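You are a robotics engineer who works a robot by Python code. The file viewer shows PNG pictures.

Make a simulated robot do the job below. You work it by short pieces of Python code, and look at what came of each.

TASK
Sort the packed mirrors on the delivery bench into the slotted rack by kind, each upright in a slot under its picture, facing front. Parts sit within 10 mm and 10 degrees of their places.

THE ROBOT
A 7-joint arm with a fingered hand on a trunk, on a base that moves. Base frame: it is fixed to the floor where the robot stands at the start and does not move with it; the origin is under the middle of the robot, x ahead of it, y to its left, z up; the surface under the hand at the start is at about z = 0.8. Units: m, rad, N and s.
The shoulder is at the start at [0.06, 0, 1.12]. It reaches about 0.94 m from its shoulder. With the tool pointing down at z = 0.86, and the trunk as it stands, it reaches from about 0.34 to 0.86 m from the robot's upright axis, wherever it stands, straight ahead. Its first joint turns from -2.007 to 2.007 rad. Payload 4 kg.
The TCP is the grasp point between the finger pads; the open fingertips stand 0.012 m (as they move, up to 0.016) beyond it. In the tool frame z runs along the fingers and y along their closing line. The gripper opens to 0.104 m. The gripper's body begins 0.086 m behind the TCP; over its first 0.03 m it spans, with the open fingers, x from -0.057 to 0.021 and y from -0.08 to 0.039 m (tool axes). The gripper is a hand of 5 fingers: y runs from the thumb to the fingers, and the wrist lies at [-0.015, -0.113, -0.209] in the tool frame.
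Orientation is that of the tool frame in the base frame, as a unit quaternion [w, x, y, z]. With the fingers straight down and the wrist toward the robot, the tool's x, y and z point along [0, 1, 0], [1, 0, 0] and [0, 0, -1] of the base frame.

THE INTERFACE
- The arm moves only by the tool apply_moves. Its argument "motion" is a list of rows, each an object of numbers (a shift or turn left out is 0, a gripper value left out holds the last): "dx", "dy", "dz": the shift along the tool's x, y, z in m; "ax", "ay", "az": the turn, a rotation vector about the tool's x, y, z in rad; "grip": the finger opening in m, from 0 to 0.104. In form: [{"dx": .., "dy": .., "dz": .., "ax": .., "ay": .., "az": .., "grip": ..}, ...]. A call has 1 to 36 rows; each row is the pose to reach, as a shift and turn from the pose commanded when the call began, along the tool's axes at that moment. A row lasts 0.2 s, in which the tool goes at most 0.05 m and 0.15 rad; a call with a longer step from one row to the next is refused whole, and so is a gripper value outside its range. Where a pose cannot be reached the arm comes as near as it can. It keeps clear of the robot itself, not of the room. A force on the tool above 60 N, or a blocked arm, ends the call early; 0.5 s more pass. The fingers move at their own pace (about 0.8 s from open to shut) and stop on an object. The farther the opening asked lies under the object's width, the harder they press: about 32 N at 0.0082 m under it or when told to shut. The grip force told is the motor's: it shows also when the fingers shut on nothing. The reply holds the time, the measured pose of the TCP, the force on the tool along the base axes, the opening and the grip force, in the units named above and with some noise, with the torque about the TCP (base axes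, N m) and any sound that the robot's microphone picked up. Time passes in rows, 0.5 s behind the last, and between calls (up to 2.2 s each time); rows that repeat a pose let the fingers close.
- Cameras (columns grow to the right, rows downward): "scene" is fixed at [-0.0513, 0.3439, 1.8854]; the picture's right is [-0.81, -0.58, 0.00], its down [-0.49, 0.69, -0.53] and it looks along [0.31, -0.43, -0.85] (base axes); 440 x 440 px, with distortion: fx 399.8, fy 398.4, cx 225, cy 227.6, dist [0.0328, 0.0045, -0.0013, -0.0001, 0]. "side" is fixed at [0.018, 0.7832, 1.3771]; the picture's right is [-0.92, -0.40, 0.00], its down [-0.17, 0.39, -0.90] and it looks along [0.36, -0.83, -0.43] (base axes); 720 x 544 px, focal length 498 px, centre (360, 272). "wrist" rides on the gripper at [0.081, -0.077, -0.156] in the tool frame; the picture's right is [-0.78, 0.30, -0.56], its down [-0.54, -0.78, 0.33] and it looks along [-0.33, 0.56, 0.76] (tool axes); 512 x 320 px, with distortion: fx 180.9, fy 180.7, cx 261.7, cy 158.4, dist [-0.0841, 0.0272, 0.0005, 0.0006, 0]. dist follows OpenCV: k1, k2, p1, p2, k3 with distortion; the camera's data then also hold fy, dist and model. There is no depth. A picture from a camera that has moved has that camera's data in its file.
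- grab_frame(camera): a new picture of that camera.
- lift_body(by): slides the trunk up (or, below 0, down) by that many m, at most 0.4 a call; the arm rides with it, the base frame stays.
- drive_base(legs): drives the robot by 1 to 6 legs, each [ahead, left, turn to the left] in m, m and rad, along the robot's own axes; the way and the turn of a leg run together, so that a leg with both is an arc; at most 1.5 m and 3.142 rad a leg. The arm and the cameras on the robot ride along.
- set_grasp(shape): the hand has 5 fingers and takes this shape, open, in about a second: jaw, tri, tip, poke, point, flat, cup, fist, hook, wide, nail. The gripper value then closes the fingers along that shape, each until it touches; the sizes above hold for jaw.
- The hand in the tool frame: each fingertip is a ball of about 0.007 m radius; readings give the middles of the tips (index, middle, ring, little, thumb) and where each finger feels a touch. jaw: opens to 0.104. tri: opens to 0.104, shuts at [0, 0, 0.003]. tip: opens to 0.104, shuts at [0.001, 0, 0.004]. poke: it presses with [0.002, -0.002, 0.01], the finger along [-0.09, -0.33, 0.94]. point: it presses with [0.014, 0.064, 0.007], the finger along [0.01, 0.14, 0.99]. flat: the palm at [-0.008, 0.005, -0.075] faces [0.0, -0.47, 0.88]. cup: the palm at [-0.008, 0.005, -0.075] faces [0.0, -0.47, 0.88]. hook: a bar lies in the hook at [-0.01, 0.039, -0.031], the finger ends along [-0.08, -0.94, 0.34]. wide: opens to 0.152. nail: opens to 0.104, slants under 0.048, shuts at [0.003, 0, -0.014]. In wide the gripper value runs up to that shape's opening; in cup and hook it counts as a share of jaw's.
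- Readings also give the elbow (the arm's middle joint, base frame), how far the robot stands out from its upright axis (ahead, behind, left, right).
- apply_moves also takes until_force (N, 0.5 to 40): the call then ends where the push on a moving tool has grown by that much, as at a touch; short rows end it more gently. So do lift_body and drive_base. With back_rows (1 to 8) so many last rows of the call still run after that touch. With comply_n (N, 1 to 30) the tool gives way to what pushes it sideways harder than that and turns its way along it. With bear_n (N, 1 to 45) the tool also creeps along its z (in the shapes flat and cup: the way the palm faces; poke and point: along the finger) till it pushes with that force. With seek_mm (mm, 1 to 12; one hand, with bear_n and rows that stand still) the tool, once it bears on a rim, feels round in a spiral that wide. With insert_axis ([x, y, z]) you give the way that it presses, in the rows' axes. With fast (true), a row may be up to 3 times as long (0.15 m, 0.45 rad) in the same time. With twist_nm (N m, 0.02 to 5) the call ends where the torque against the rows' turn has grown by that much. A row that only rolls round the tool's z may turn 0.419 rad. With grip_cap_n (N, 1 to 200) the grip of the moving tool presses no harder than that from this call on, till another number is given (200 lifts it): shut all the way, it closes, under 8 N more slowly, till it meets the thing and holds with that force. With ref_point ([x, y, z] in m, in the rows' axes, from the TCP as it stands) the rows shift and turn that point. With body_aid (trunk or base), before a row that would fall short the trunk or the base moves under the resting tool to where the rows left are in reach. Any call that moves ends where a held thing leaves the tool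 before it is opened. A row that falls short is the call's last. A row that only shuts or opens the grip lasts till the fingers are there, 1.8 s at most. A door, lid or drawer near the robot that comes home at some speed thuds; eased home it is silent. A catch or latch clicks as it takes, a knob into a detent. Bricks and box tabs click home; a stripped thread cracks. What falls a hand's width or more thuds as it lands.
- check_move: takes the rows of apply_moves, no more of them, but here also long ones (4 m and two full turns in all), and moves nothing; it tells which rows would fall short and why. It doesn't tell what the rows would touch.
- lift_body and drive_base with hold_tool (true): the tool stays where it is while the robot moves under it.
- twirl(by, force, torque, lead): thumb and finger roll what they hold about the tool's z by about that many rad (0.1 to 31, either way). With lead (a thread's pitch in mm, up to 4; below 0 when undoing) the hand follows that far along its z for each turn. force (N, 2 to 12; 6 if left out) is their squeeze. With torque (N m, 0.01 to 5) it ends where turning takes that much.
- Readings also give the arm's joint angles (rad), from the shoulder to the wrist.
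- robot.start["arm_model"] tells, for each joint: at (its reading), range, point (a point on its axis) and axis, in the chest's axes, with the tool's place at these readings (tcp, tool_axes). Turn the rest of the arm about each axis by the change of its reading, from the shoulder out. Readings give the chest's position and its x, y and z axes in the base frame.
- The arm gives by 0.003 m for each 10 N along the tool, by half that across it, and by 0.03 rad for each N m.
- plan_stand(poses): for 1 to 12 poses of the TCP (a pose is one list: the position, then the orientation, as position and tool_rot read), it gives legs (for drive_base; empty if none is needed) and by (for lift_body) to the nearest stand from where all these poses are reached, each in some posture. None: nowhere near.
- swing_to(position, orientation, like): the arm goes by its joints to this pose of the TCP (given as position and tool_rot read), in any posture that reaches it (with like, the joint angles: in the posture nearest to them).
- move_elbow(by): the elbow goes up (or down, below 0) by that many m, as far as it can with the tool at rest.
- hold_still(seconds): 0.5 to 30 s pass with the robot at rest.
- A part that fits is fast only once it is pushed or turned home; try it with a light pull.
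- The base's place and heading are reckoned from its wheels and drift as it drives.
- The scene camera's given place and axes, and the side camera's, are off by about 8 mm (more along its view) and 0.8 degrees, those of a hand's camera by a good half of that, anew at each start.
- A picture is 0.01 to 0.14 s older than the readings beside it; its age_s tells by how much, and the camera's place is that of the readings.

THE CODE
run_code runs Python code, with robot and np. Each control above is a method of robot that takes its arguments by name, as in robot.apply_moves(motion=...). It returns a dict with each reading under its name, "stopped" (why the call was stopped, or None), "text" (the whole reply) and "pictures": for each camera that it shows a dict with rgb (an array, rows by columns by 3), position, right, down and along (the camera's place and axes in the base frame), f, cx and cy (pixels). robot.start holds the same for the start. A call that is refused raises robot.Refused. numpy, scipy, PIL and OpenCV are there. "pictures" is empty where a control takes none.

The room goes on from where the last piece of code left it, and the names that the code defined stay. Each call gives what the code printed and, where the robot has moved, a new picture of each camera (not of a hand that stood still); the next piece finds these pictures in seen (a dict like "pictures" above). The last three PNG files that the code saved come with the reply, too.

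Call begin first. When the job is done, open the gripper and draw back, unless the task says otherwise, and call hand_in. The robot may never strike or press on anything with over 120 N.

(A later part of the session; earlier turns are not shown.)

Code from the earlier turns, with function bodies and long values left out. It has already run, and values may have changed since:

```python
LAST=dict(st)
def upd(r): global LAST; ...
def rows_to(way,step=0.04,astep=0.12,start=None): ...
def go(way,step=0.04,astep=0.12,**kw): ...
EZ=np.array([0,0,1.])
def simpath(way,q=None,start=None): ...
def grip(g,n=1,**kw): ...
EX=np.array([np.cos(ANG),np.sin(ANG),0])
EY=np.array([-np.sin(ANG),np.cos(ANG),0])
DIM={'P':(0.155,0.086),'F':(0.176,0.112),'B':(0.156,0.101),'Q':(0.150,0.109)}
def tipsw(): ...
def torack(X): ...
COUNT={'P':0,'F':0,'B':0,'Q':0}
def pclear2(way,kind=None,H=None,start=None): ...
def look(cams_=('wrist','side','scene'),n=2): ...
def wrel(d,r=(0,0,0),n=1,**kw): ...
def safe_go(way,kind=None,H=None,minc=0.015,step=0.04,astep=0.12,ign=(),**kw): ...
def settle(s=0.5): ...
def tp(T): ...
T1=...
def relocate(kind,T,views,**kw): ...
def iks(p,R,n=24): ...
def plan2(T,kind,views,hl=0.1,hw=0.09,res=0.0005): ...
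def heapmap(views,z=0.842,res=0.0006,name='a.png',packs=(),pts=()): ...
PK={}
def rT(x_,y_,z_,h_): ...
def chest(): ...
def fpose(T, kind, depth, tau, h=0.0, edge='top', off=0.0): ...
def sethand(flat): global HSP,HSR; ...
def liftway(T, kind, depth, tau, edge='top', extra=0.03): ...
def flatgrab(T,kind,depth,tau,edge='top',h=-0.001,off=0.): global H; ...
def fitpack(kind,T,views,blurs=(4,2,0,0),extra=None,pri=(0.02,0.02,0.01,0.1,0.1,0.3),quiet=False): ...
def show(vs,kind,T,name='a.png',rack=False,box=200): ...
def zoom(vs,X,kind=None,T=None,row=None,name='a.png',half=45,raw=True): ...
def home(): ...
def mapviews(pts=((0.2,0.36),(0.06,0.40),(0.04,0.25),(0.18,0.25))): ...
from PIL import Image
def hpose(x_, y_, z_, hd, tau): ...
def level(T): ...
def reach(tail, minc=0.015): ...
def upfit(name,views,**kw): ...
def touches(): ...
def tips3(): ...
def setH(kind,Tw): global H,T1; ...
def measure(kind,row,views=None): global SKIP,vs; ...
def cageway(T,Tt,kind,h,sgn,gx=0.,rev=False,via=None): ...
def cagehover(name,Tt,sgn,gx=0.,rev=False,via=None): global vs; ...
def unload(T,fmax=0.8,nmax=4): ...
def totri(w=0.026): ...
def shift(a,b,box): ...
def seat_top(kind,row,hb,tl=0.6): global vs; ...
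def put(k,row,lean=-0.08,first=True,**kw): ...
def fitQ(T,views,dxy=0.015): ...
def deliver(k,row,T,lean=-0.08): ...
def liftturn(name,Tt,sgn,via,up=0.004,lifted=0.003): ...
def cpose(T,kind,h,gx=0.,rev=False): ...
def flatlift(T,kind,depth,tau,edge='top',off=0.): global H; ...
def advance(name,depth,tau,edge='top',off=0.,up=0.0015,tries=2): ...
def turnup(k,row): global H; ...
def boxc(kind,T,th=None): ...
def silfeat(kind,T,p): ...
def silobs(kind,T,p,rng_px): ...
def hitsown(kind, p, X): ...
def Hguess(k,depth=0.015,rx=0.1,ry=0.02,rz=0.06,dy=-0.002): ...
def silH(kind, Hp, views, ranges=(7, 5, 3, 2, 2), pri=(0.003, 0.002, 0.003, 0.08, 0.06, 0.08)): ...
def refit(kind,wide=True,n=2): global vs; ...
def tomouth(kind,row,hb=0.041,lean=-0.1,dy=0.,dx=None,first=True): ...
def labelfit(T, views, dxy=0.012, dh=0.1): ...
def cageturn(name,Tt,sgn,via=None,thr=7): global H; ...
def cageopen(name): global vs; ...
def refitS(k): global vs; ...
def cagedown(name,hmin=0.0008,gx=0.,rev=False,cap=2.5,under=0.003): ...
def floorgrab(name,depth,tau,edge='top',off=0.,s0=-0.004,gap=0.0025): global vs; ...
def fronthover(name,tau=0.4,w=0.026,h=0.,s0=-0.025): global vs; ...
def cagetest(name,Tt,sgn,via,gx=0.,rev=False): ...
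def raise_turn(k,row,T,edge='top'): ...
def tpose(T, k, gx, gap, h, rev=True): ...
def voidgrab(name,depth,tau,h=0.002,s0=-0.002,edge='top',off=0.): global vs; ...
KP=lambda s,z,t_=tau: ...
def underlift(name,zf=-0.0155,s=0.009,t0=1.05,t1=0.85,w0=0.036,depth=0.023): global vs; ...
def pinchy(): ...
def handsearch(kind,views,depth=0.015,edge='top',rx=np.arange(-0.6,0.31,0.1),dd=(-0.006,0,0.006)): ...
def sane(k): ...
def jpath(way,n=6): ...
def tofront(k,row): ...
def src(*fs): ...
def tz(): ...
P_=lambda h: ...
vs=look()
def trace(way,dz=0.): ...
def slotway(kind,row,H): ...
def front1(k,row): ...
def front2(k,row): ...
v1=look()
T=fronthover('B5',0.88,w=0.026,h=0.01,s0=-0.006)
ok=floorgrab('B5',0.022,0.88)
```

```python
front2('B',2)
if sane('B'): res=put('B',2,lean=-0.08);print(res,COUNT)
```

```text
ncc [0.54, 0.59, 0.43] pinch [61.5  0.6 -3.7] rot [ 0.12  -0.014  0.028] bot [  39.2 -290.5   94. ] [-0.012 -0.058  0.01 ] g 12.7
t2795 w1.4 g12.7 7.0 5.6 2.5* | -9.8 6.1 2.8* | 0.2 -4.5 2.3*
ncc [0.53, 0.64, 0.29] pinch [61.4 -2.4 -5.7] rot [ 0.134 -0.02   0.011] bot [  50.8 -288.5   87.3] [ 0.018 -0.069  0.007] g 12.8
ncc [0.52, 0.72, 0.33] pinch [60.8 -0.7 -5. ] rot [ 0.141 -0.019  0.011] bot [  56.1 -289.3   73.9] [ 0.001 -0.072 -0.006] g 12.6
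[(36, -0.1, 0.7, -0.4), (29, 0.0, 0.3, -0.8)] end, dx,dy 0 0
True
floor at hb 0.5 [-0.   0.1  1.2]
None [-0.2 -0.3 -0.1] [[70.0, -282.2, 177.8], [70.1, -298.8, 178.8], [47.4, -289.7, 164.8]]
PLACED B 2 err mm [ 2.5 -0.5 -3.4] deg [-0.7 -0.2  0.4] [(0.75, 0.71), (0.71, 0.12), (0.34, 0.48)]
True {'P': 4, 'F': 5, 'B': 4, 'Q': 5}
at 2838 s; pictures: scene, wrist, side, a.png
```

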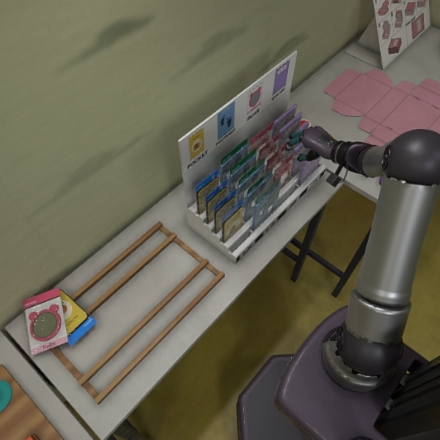

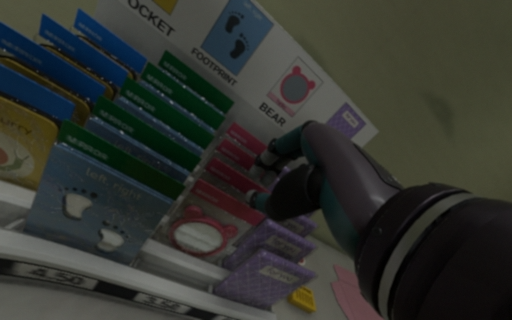

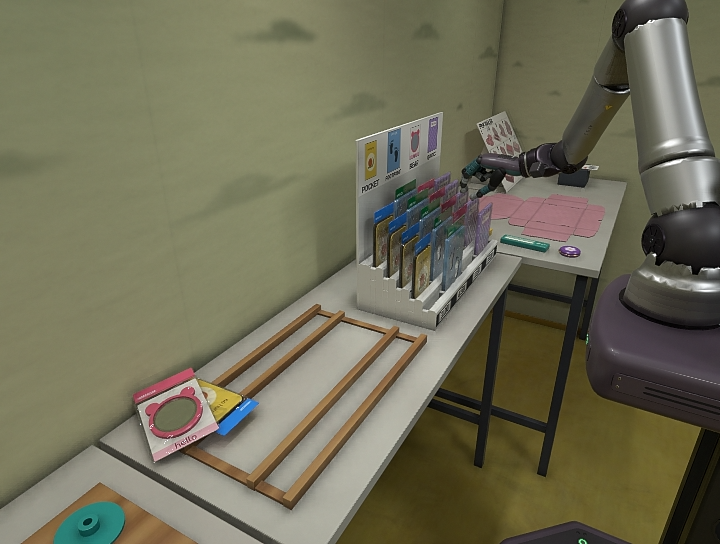

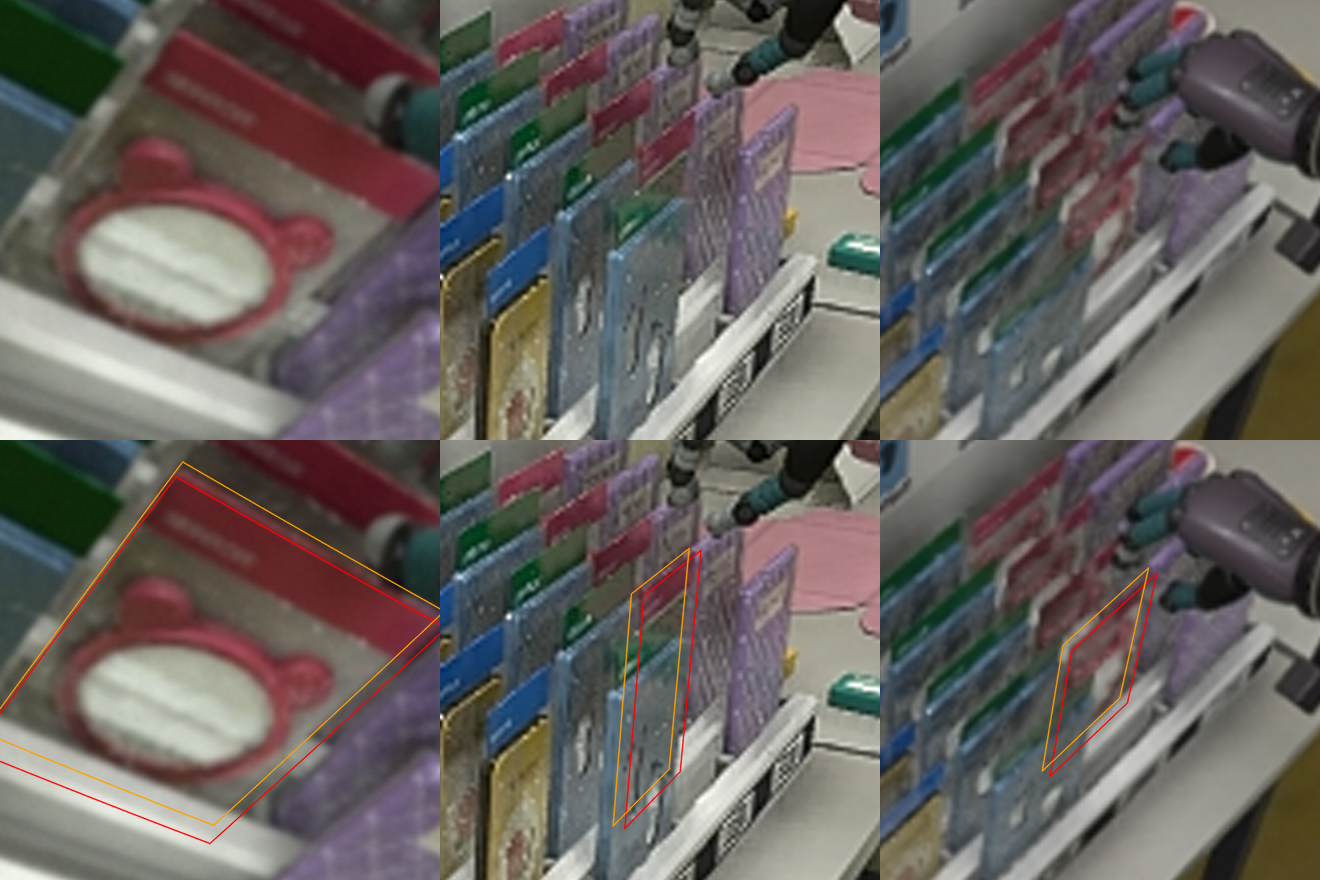

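```python
home();MV=mapviews(((0.2,0.42),(0.14,0.46),(0.22,0.38)));home()
T=upfit('B3',MV)
L,Wd=DIM['B']
print([(torack(T[0]+T[1]@np.array([a*L/2,b*Wd/2,0]))*1000).round(0).tolist() for a,b in[(1,1),(1,-1),(-1,-1),(-1,1)]])
heapmap(MV,z=0.830,packs=list(PK.values()),name='b.png')
zoom(MV[:1]+MV[-2:],T[0],'B',T,None,half=70)
print(LAST['chest position'],torack(chest()[0]))
```

```text
swing 0.79 0.068 0.15 [-0.53  0.4  -0.4   1.68  0.06  0.71  0.8 ] -> [-0.541, 0.405, -0.41, 1.686, 0.07, 0.705, 0.787]
swing 0.9 0.136 0.01 [-0.22  0.38 -0.01  1.69 -0.18  0.71  0.97] -> [-0.241, 0.377, -0.026, 1.688, -0.175, 0.709, 0.969]
B rack [257.2 476.9  35.5] head -0.504 n [0.012 0.21  0.978] ncc [0.89, 0.91, 0.89, 0.84, 0.88]
[[351.0, 483.0, 35.0], [300.0, 395.0, 54.0], [164.0, 471.0, 36.0], [214.0, 558.0, 17.0]]
[-0.2009, 0.0071, 1.1176] [-0.4594  0.0839  0.3176]
at 2855 s; pictures: scene, wrist, side, b.png, a.png
```

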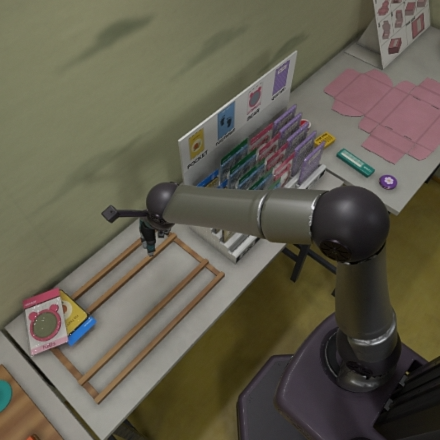

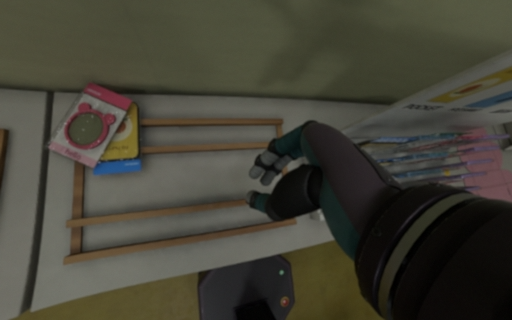

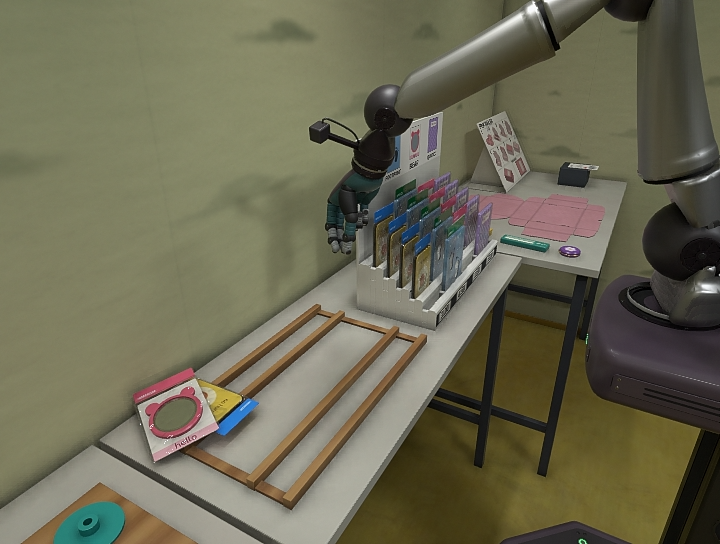

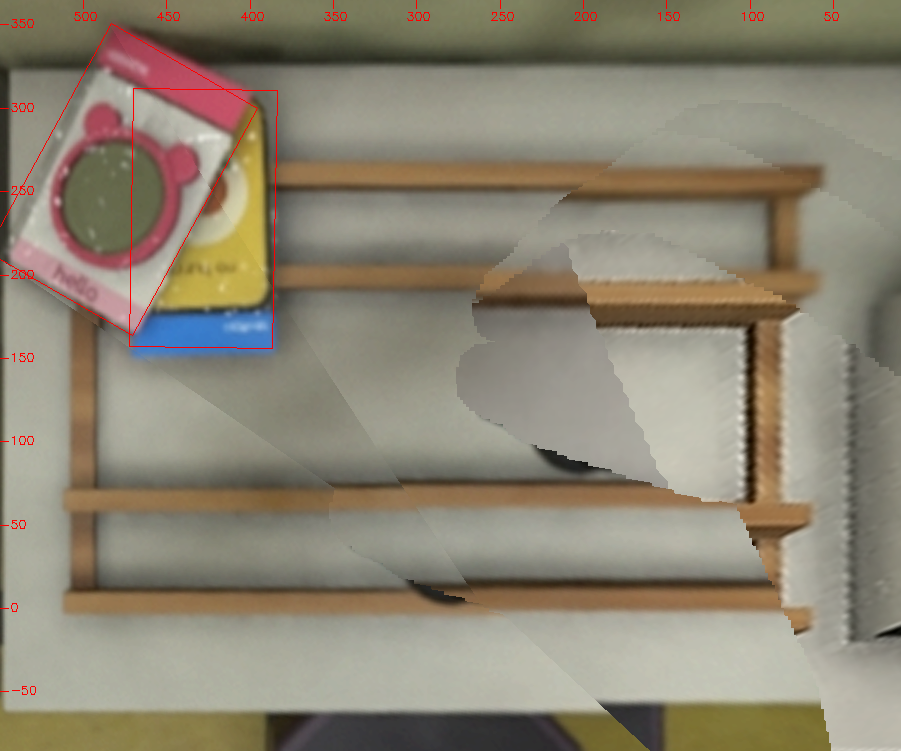

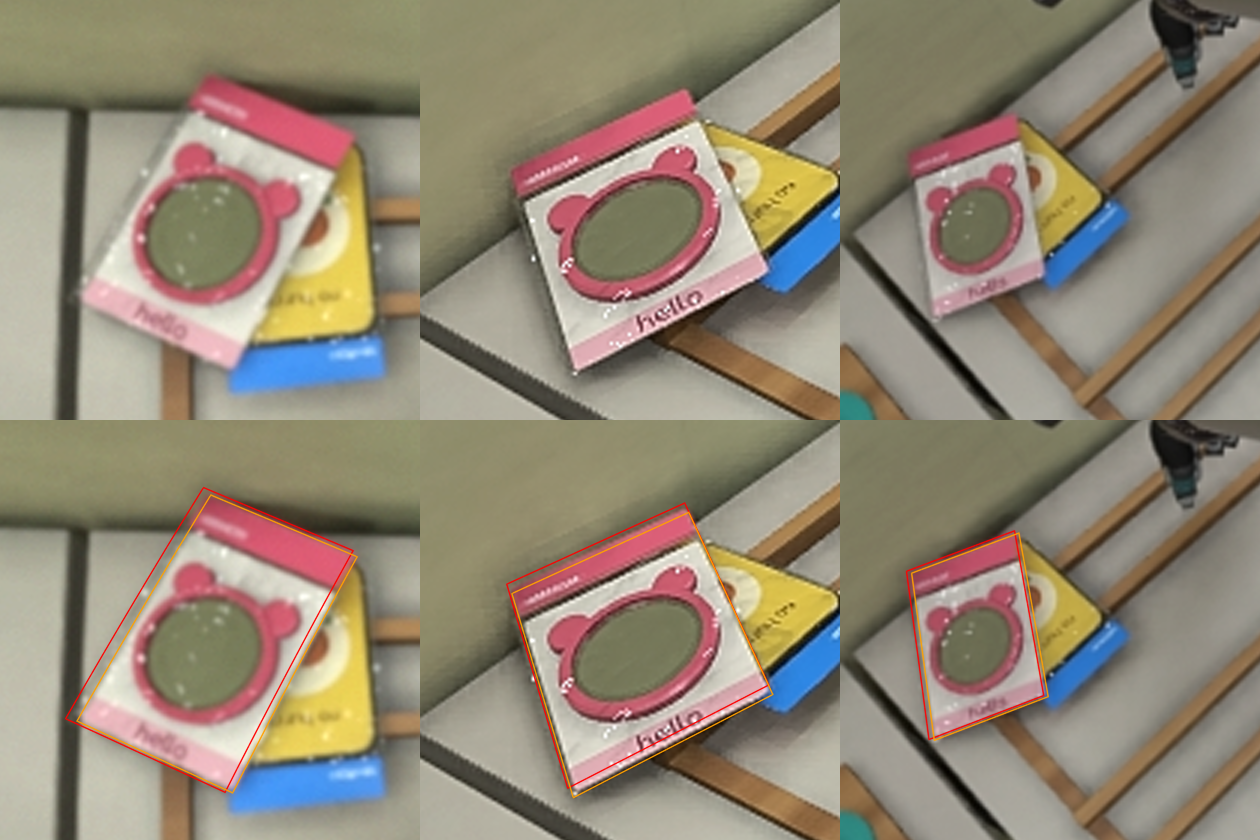

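```python
upd(robot.set_grasp(shape='wide'));sethand(False);grip(0.13);settle()
FT=np.array(LAST['fingertips']);print(FT)
T3=PK['B3'][1];Tl=level(T3)
nx=Tl[1][:,1].copy();ny=-Tl[1][:,0].copy()      # outward normal of the low edge; toward its bottom end
E0=T3[0]+T3[1]@np.array([-0.012,0.0515,0]);print(torack(E0))
def pushpose(s,z,tau=1.42):
    R=np.array([ny,-np.cos(tau)*EZ+np.sin(tau)*nx,-np.cos(tau)*nx-np.sin(tau)*EZ]).T
    X=E0-nx*s;X[2]=0.8+z
    return X-R@((FT[0]+FT[1])/2),R
tail=[pushpose(-0.016,0.11),pushpose(-0.016,0.026),pushpose(0.045,0.034)]
print(pclear2(tail[1:],start=tail[0]))
for w in tail: print((torack(w[0]+FT@w[1].T)*1000).round(0).tolist())
for q in iks(*tail[0],12)[:4]:
    print(q.round(2),simpath(tail[1:],q=q,start=tail[0]))
```

```text
[[ 0.0061  0.0712 -0.0055]
 [-0.0112  0.0721 -0.0039]
 [-0.0271  0.0722 -0.0082]
 [-0.0419  0.0656 -0.0259]
 [ 0.     -0.072  -0.006 ]]
[0.2721 0.5266 0.025 ]
{'heap': (-0.012, 0), 'wall': (0.018, 0), 'board': (0.295, 1), 'P5': (0.307, 1)}
[[272.0, 544.0, 111.0], [288.0, 537.0, 109.0], [302.0, 530.0, 113.0], [313.0, 519.0, 132.0], [209.0, 418.0, 133.0]]
[[272.0, 544.0, 27.0], [288.0, 537.0, 25.0], [302.0, 530.0, 29.0], [313.0, 519.0, 48.0], [209.0, 418.0, 49.0]]
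[[243.0, 491.0, 35.0], [258.0, 483.0, 33.0], [272.0, 476.0, 37.0], [284.0, 466.0, 56.0], [180.0, 364.0, 57.0]]
[-0.54  1.43 -0.48  0.24 -2.34 -1.11  2.41] (array([-0.5745,  1.2877, -0.3835,  0.7838, -2.2512, -0.824 ,  2.0681]), np.float64(4.919869977145622e-05), np.float64(0.07575605861859169), np.float64(0.14538262053626425))
[-0.4   1.45  0.8   0.24 -0.54  1.09 -0.57] (array([-0.1609,  1.3674,  0.7688,  0.7835, -0.5693,  0.7563, -0.5015]), np.float64(4.9105225062007305e-05), np.float64(0.07579314567391982), np.float64(0.144591518639773))
[-0.49  1.42 -0.03  0.24  0.33  1.08 -0.68] (array([-0.4142,  1.2614,  0.0427,  0.7837,  0.3837,  0.7311, -0.8951]), np.float64(4.778332844693864e-05), np.float64(0.07578570403874119), np.float64(0.14475729588024291))
[-0.42  1.43  0.57  0.24  2.85 -1.08  2.54] (array([-0.2233,  1.3193,  0.5668,  0.7836,  2.8372, -0.7236,  2.5359]), np.float64(4.757008190521017e-05), np.float64(0.07574710452037214), np.float64(0.012794984095978013))
at 2858 s; pictures: scene, wrist, side
```

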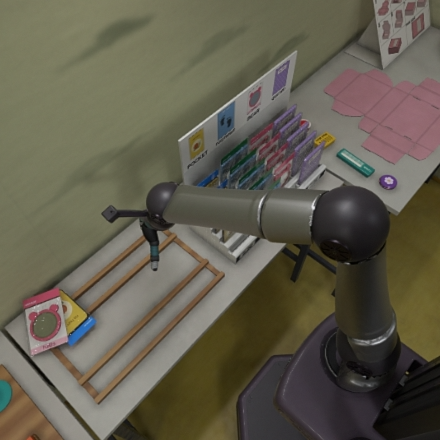

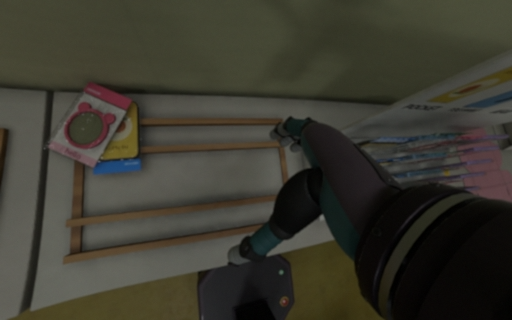

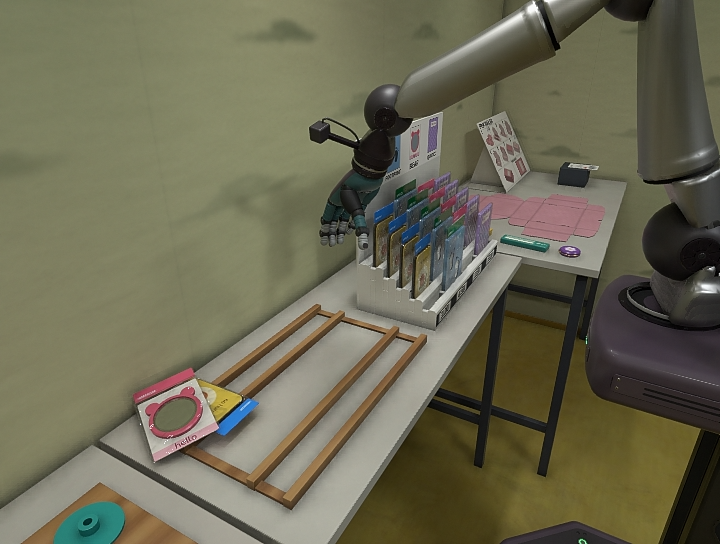

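```python
grip(0.14);settle();FT=np.array(LAST['fingertips'])
pp=lambda s,z:pushpose(s,z,1.46)
tail=[pp(0.03,0.13),pp(-0.016,0.075),pp(-0.016,0.026),pp(0.045,0.034)]
print(pclear2(tail[1:],start=tail[0]))
reach(tail);settle();v1=look(['wrist'])
safe_go([tail[1]],ign=('heap',),minc=0.012,step=0.02);settle()
safe_go([pp(-0.016,0.05)],ign=('heap',),minc=0.012,step=0.01);settle();vs=look()
T3=upfit('B3',v1+vs);print(LAST['joint angles'],tz().tolist(),(tp(T3)*1000).round(1).tolist())
Image.fromarray(plan2(T3,'B',vs+MV[:1])).save('a.png')
```

```text
{'heap': (-0.013, 1), 'wall': (0.022, 1), 'board': (0.283, 2), 'P5': (0.294, 2)}
swing 1.48 0.043 0.02 [-0.43  1.04  0.02  0.73  0.37  0.95 -0.8 ] -> [-0.401, 1.035, 0.073, 0.749, 0.307, 0.944, -0.78]
B rack [257.5 476.8  35.5] head -0.501 n [0.004 0.211 0.978] ncc [0.89, 0.85, 0.86, 0.81]
[-0.456, 1.408, 0.061, 0.464, 0.325, 0.846, -0.789] [[272.1, 543.9, 48.3], [287.4, 536.4, 47.6], [301.8, 528.8, 51.1], [315.4, 518.9, 71.3], [202.8, 405.9, 67.1]] [[-17.7, 62.3, 26.3], [-0.9, 63.5, 23.7], [15.7, 63.6, 25.2], [34.6, 58.3, 42.6], [-10.0, -92.8, 17.1]]
at 2866 s; pictures: scene, wrist, side, a.png
```

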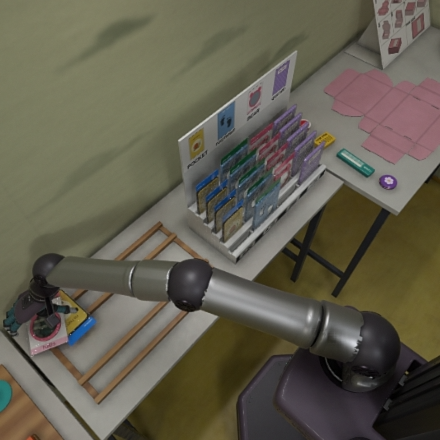

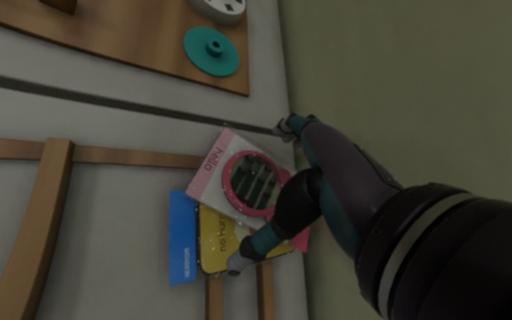

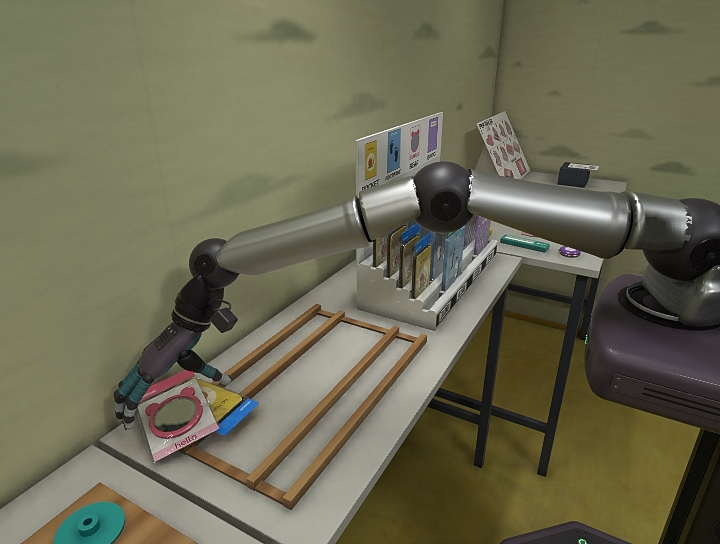

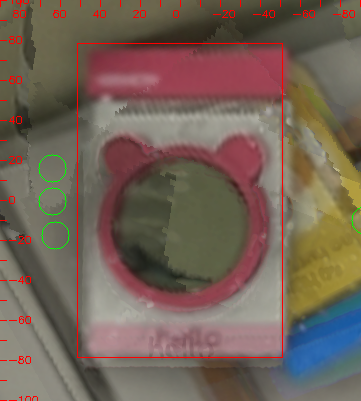

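```python
r=go([pp(-0.016,0.027)],step=0.002,until_force=1.8);settle();print(r['stopped'],touches(),tz()[[0,1,2,4]].tolist())
if not r['stopped'] and not any(touches()):
    for s,z in((-0.002,0.027),(0.010,0.030),(0.025,0.033),(0.040,0.034)):
        r=go([pp(s,z)],step=0.0025,until_force=2.5);settle();print(s,r['stopped'],touches(),tz()[[0,1,2,4]].tolist(),LAST['mean force'])
        if r['stopped']: break
```

```text
None [0, 0, 0, 0, 0] [[272.5, 543.4, 27.3], [287.7, 535.8, 26.6], [302.2, 528.3, 30.1], [203.2, 405.3, 46.1]]
-0.002 None [0, 0, 0, 0, 0] [[265.2, 533.5, 28.7], [280.5, 526.0, 27.9], [294.9, 518.4, 31.3], [195.8, 395.2, 45.5]] [0.43, 0.22, 0.2]
0.01 None [1, 0, 0, 0, 0] [[260.5, 522.0, 30.1], [275.9, 513.3, 29.0], [290.4, 505.8, 32.4], [192.0, 382.3, 48.5]] [0.42, 0.78, 0.6]
0.025 None [0, 0, 0, 0, 0] [[251.6, 507.9, 34.6], [266.1, 501.2, 34.4], [280.6, 493.7, 37.9], [181.8, 370.3, 52.5]] [0.33, 0.45, 0.06]
0.04 None [0, 0, 0, 0, 0] [[248.0, 495.5, 33.7], [263.0, 488.6, 32.4], [277.5, 481.1, 35.9], [179.4, 357.5, 52.5]] [0.01, 0.28, -0.03]
at 2878 s; pictures: scene, wrist, side
```

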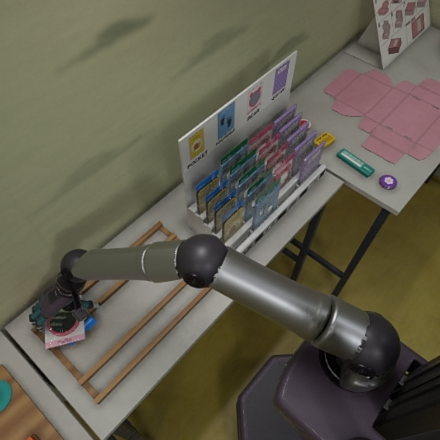

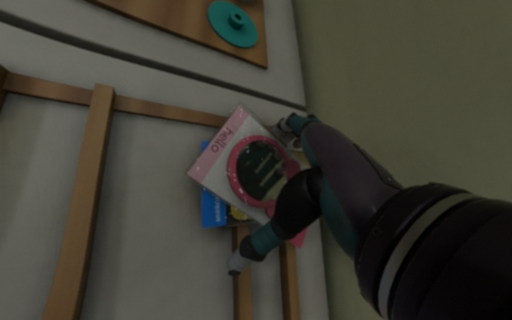

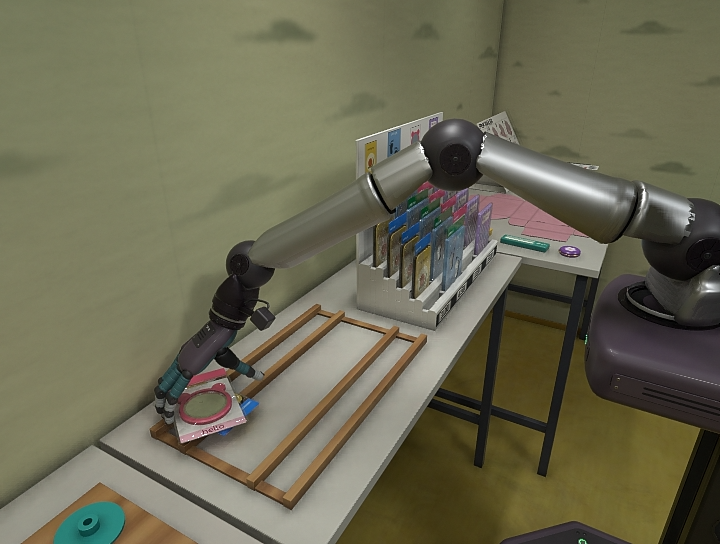

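```python
wrel(nx*0.004);wrel(EZ*0.03,n=3);wrel(EZ*0.05-EX*0.02-EY*0.02,n=3);settle();vs=look()
T=relocate('B',rT(0.233,0.436,0.036,-0.5),vs,dxy=0.012,dh=0.15);PK['B3']=('B',T)
heapmap(vs,z=0.830,packs=list(PK.values()),name='b.png')
Tt=rT(0.212,0.412,0.036,-2.25);via=(0.228,0.428)
cagetest('B3',Tt,-1,via,gx=-0.005,rev=True)
```

```text
B rack [231.6 436.1  35.3] head -0.580 n [-0.012  0.01   1.   ] ncc [0.85, 0.78, 0.85]
{'heap': (-0.012, 0), 'wall': (0.036, 2), 'board': (0.279, 0), 'P5': (0.289, 0)} [(np.float64(0.4), np.float64(0.12), [-0.0, 1.4, 1.0, 0.9, -1.0, 0.6, -0.2], [-0.6, 1.4, 0.3, 0.7, -1.0, 1.2, 1.7])]
at 2882 s; pictures: scene, wrist, side, b.png
```

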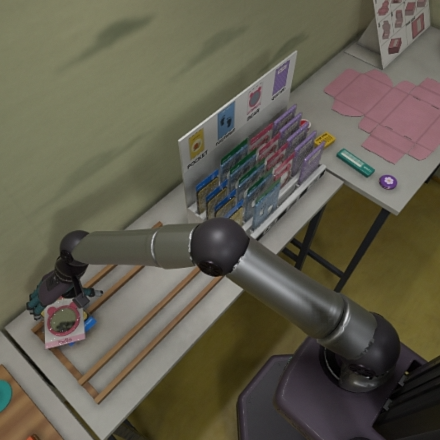

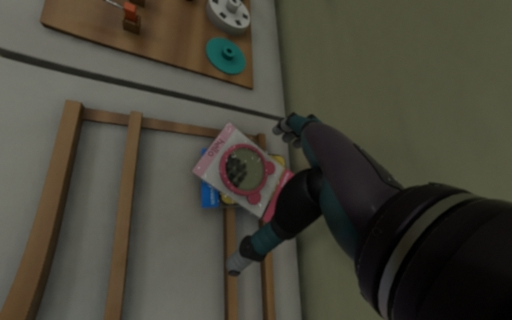

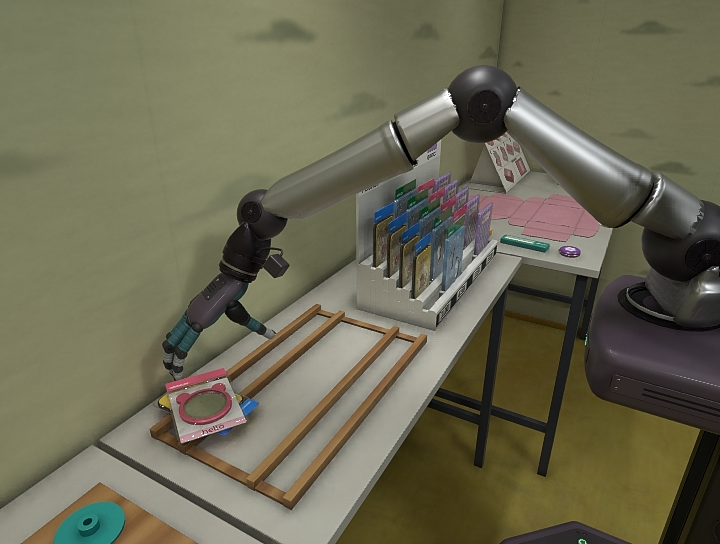

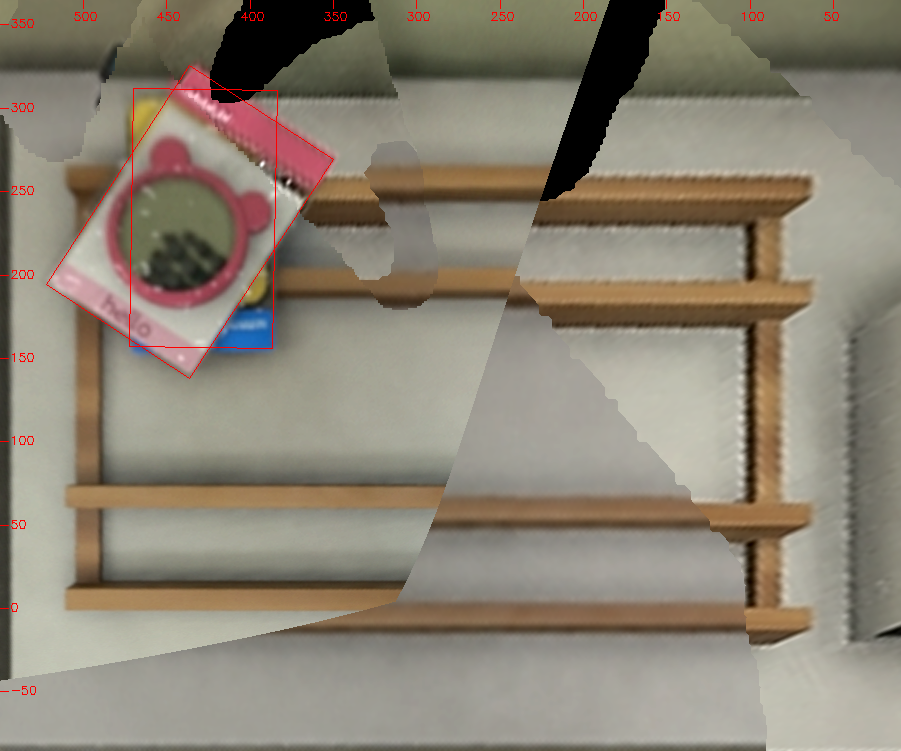

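```python
Tt=rT(0.210,0.409,0.036,-2.25);via=(0.228,0.428)
T=cagehover('B3',Tt,-1,gx=-0.005,rev=True,via=via)
cagedown('B3',0.001,gx=-0.005,rev=True,cap=2.0,under=0.002)
```

```text
{'heap': (-0.012, 0), 'wall': (0.036, 3), 'board': (0.279, 1), 'P5': (0.289, 1)}
way score 1.05 [-0.98  1.54 -1.16  0.7   0.57  1.08  1.23] 69
B rack [230.2 436.8  36.2] head -0.579 n [-0.006  0.009  1.   ] ncc [0.89, 0.77, 0.79, 0.82]
[-0.358, 1.166, 0.157, 0.956, 0.412, 0.483, -0.944] (array([-0.9814,  1.5367, -1.1511,  0.6989,  0.5607,  1.0761,  1.2346]), np.float64(8.481231935843908e-05), np.float64(0.12013282598955516), np.float64(0.40231131697616507))
before [4.9 4.1 4.5] [0, 0, 0, 0, 0]
w0.0934 g0.7 Fz0.4 i 56.8,3.0 >-5.7,1.1 | m 56.9,3.6 >-6.2,1.2 | r 52.4,0.5 >-1.7,4.9 | t -58.4,2.5 >8.2,0.2 h[ 0.8  1.1  5.  -0.3]
[[-11.8, 58.4], [5.3, 58.5], [20.5, 54.0], [-4.9, -56.8]]
at 2895 s; pictures: scene, wrist, side, a.png
```

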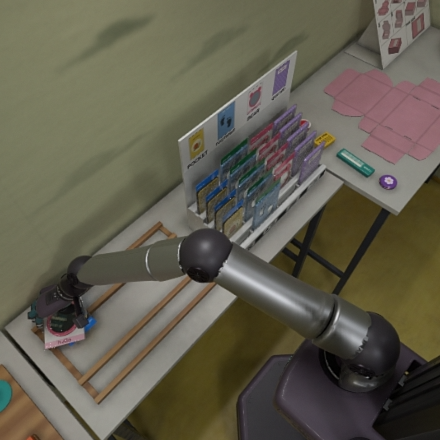

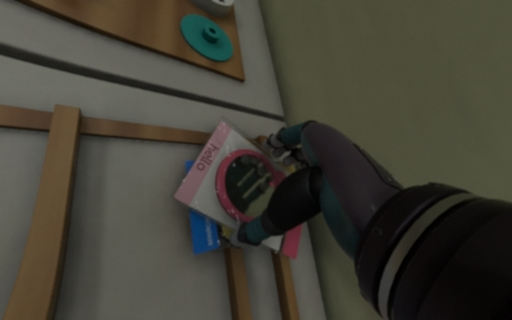

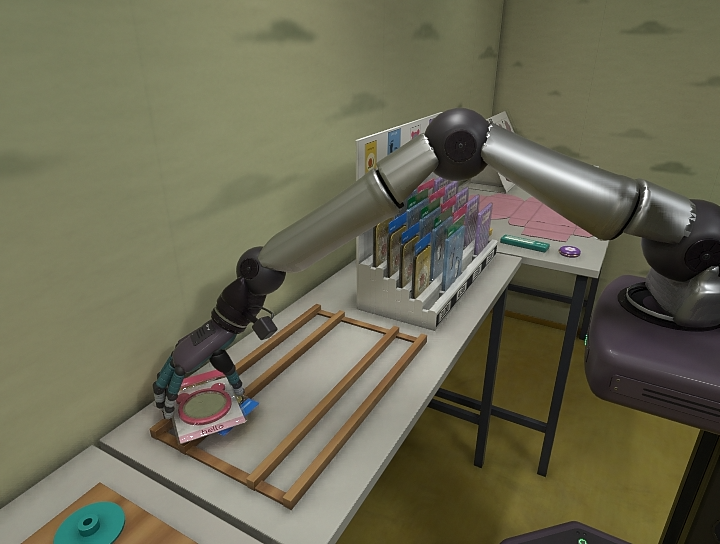

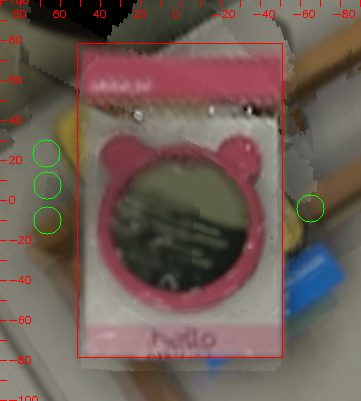

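```python
cageturn('B3',Tt,-1,via=via)
```

```text
in hand: centre [-5.9 -1.6  3.4] rot [-0.084  0.027 -3.138]
Fz0.8 g0.4 [1, 1, 1, 0, 1] [1.4 1.7 1.3] arm 0.125
Fz3.2 g0.7 [1, 1, 1, 0, 1] [ 0.2  0.5 -0.7] arm 0.123
Fz0.7 g0.5 [1, 1, 1, 0, 1] [1.7 2.  1.4] arm 0.125
Fz0.8 g0.2 [1, 1, 1, 0, 1] [0.4 0.8 0.1] arm 0.125
Fz0.4 g0.8 [1, 1, 0, 0, 1] [1.6 2.1 0.6] arm 0.124
Fz1.0 g0.8 [1, 1, 0, 0, 1] [2.4 2.9 1.4] arm 0.124
at 2914 s; pictures: scene, wrist, side
```

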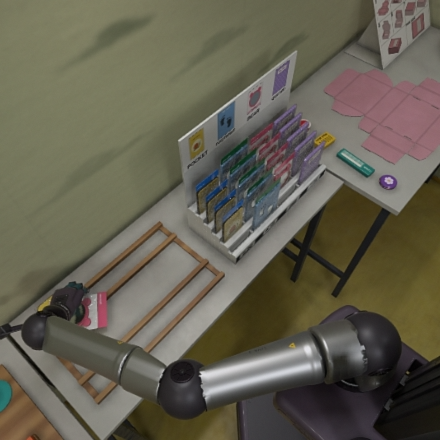

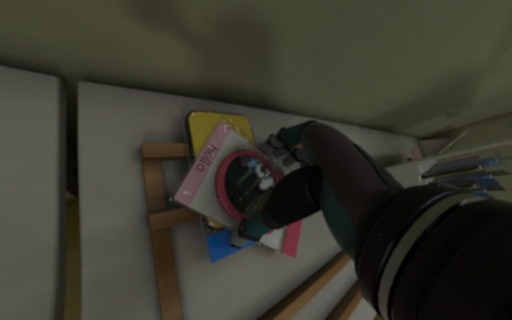

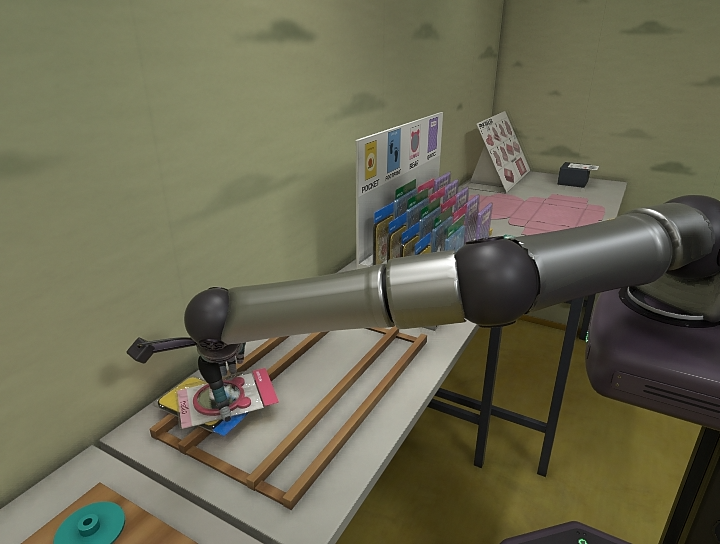

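```python
cageopen('B3')
T=fronthover('B3',0.75,w=0.026,h=0.004,s0=-0.02)
heapmap(vs,z=0.833,packs=list(PK.values()),name='b.png',pts=tipsw()[[0,1,4]])
```

```text
B rack [207.8 407.2  36.6] head -2.236 n [0.002 0.012 1.   ] ncc [0.83, 0.8, 0.88]
swing 1.3 0.085 0.04 [-0.66  0.69 -0.43  1.43  0.45  0.96  2.33] -> [-0.66, 0.696, -0.426, 1.433, 0.447, 0.951, 2.332]
B rack [208.8 407.2  36.1] head -2.237 n [0.011 0.004 1.   ] ncc [0.8, 0.7, 0.8, 0.86]
[-0.59, 0.983, -0.311, 1.44, 0.565, 0.658, 2.231]
at 2931 s; pictures: scene, wrist, side, a.png, b.png
```

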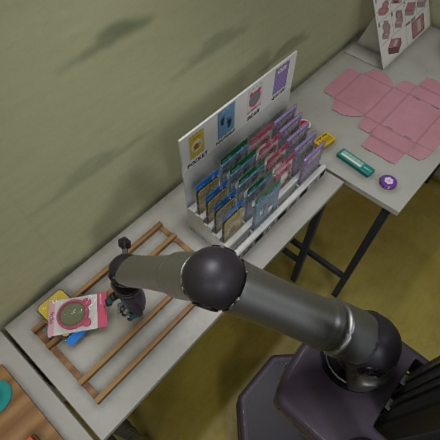

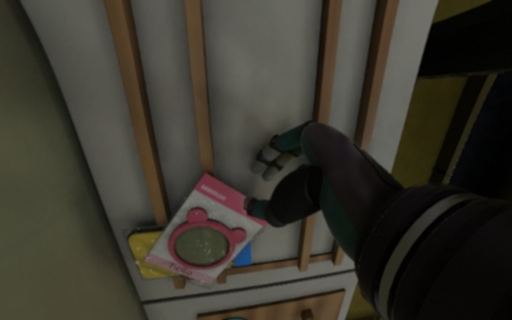

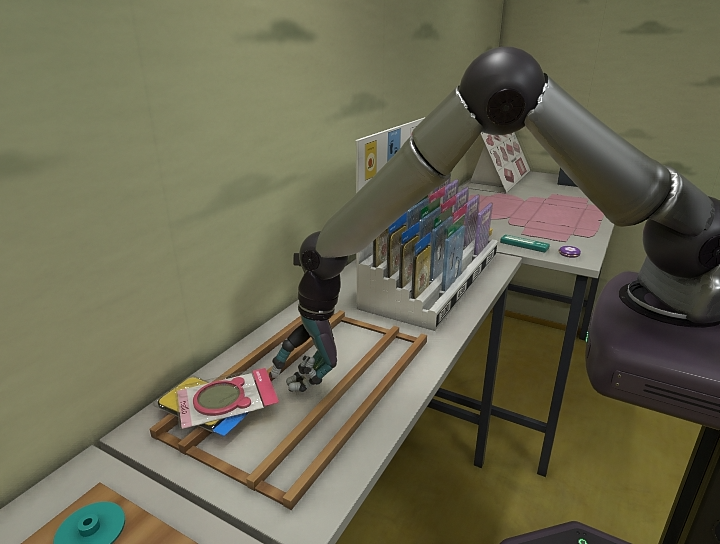

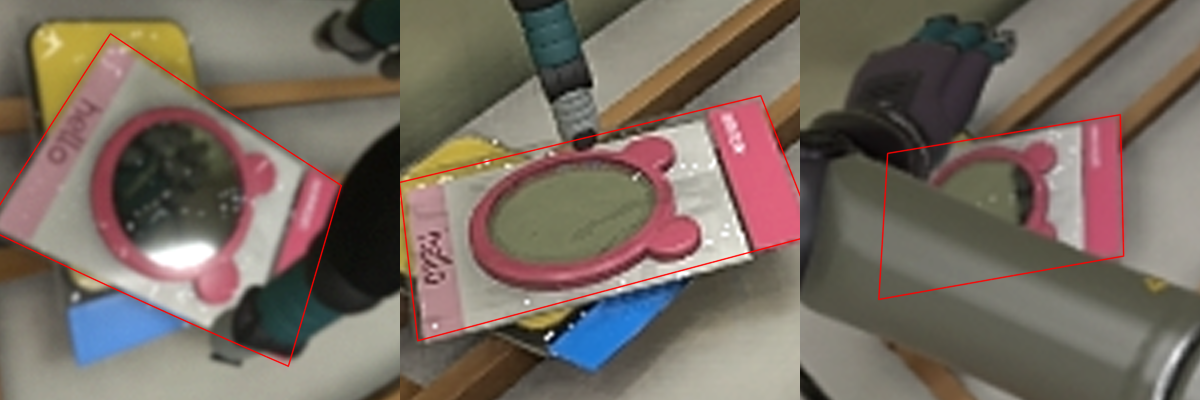

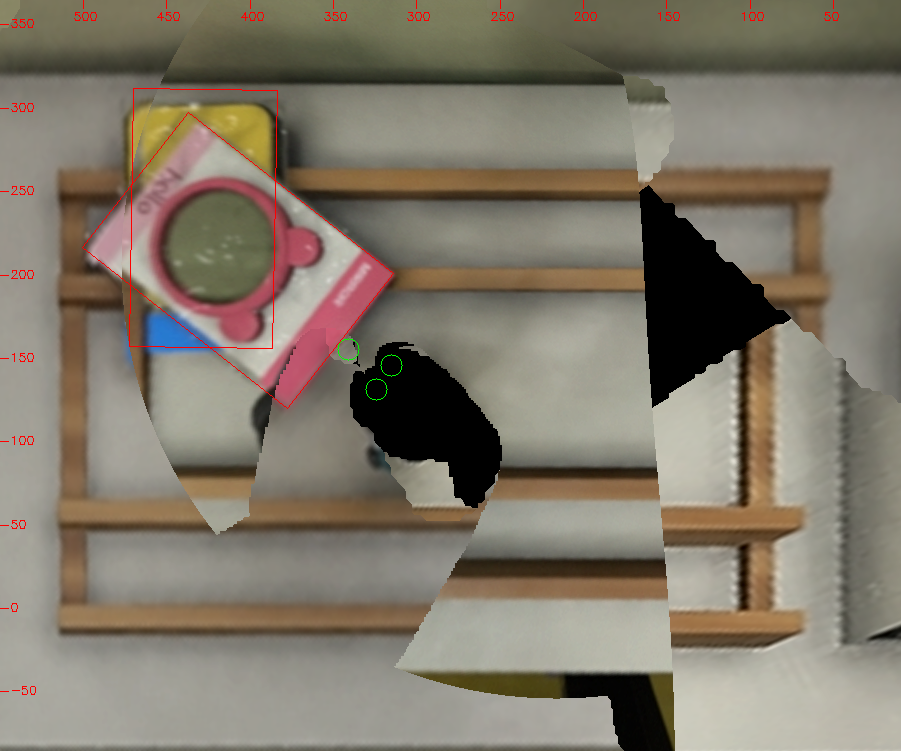

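```python
print(robot.check_move(motion=rows_to([fpose(T,'B',0.02,0.75)]+liftway(T,'B',0.02,0.75),0.1,0.3))['text'][:80])
ok=flatgrab(T,'B',0.02,0.75,h=-0.001)
vs=look();T2=fitpack('B',T,vs,blurs=(3,1.5,0),pri=(.01,.01,.002,.03,.03,.1));mvd=np.linalg.norm((T2[0]-T[0])[:2]);print('moved',mvd)
if ok and mvd<0.004: print(flatlift(T,'B',0.02,0.75))
```

```text
every row is in reach
fingertips at the last pose, as now bent (base frame): [[0
free [[70.5, 9.8, -17.9], [72.2, -7.2, -18.1], [44.5, 1.5, 12.3]]
w0.0254 g0.0 Fz0.1 i 18.6,4.3 | m 19.9,3.3 | r -7.1,-55.9 | t -21.2,2.8 
B rack [208.7 407.3  36.4] head -2.233 n [0.007 0.002 1.   ] ncc [0.65, 0.78, 0.84]
moved 0.00016781280545601678
w0.0064 g5.4 Fz0.3 i 8.8,3.6 >2.6,-14.1 | m 7.2,4.0 >-4.2,-3.6 | r -6.8,-63.9 | t -14.3,2.7 >4.3,4.9 
w0.0054 g6.0 Fz0.0 i 5.8,3.0 >-4.5,-1.6 | m 6.0,3.1 >-4.1,-2.0 | r -4.7,-66.2 | t -7.8,1.5 >-0.8,7.3 
w0.0008 g6.2 Fz-0.3 i 4.0,3.4 >-5.2,-0.6 | m 4.4,2.9 >-5.9,1.5 | r -4.7,-66.2 | t -6.8,2.0 >4.5,0.0 
t2947 w0.0 g13.0 8.2 4.2 3.2* | -9.9 3.5 4.1* | 0.5 -6.8 2.0*
True
at 2947 s; pictures: scene, wrist, side
```

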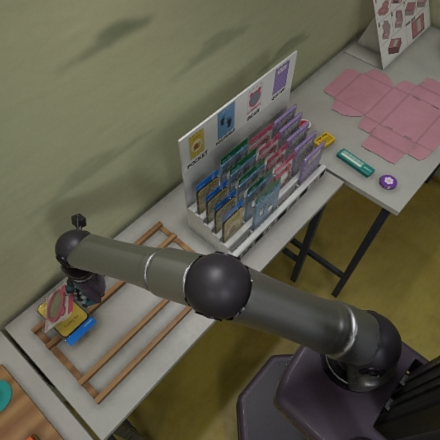

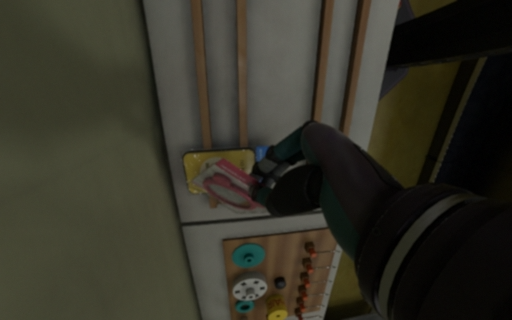

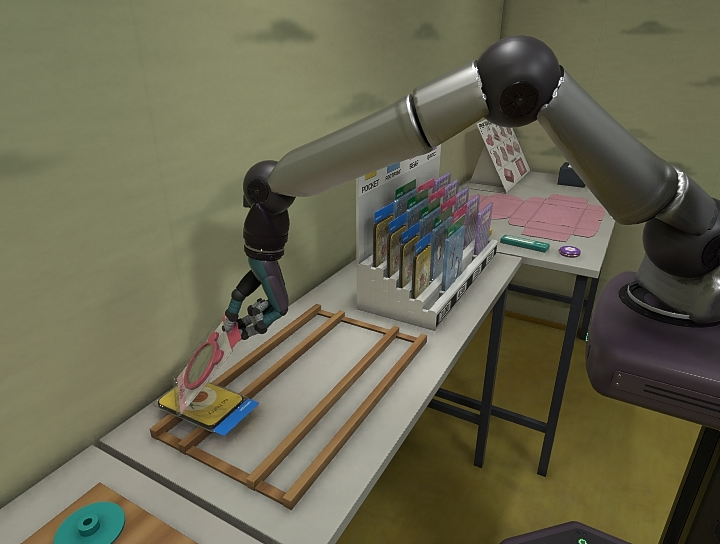

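```python
PK.pop('B3',None)
raise_turn('B',1,T);show(vs,'B',T1,'a.png')
if sane('B'): front1('B',1)
```

```text
t2951 w0.0 g12.8 8.2 4.2 3.2* | -9.9 3.5 4.1* | 0.5 -6.8 2.0*
swing 1.1 0.09 0.01 [-0.18  0.01  0.01  1.97 -0.22  0.54  0.34] -> [-0.347, 0.01, -0.157, 1.967, -0.208, 0.536, 0.326]
[[1.41, 0.1, 0.0, 0.0], [1.39, 0.15, 0.006, 0.0]]
B rack [ 21.6 160.2 262.7] head -0.130 n [-0.99   0.103  0.1  ] ncc [0.51, 0.65, 0.49]
pinch [61.3  1.  -6.7] rot [ 0.1    0.014 -0.011] bot [ 17.7 161.3 184.2] [ 0.012  0.1   -0.014] g 12.9
t2955 w0.0 g12.9 8.2 4.2 3.2* | -9.9 3.5 4.1* | 0.0 -5.7 2.1*
{'F1': (0.018, 1), 'Q1': (0.026, 1), 'heap': (0.031, 1), 'F2': (0.034, 1)}
[0.724, 0.517, -0.333, 1.651, 1.115, 0.862, -1.698]
ncc [0.53, 0.66, 0.52] pinch [61.3  1.1 -5.3] rot [ 0.099  0.019 -0.009] bot [ -12.1 -287.2  100.9] [-0.001  0.001 -0.006] g 12.9
at 2962 s; pictures: scene, wrist, side, a.png, b.png
```

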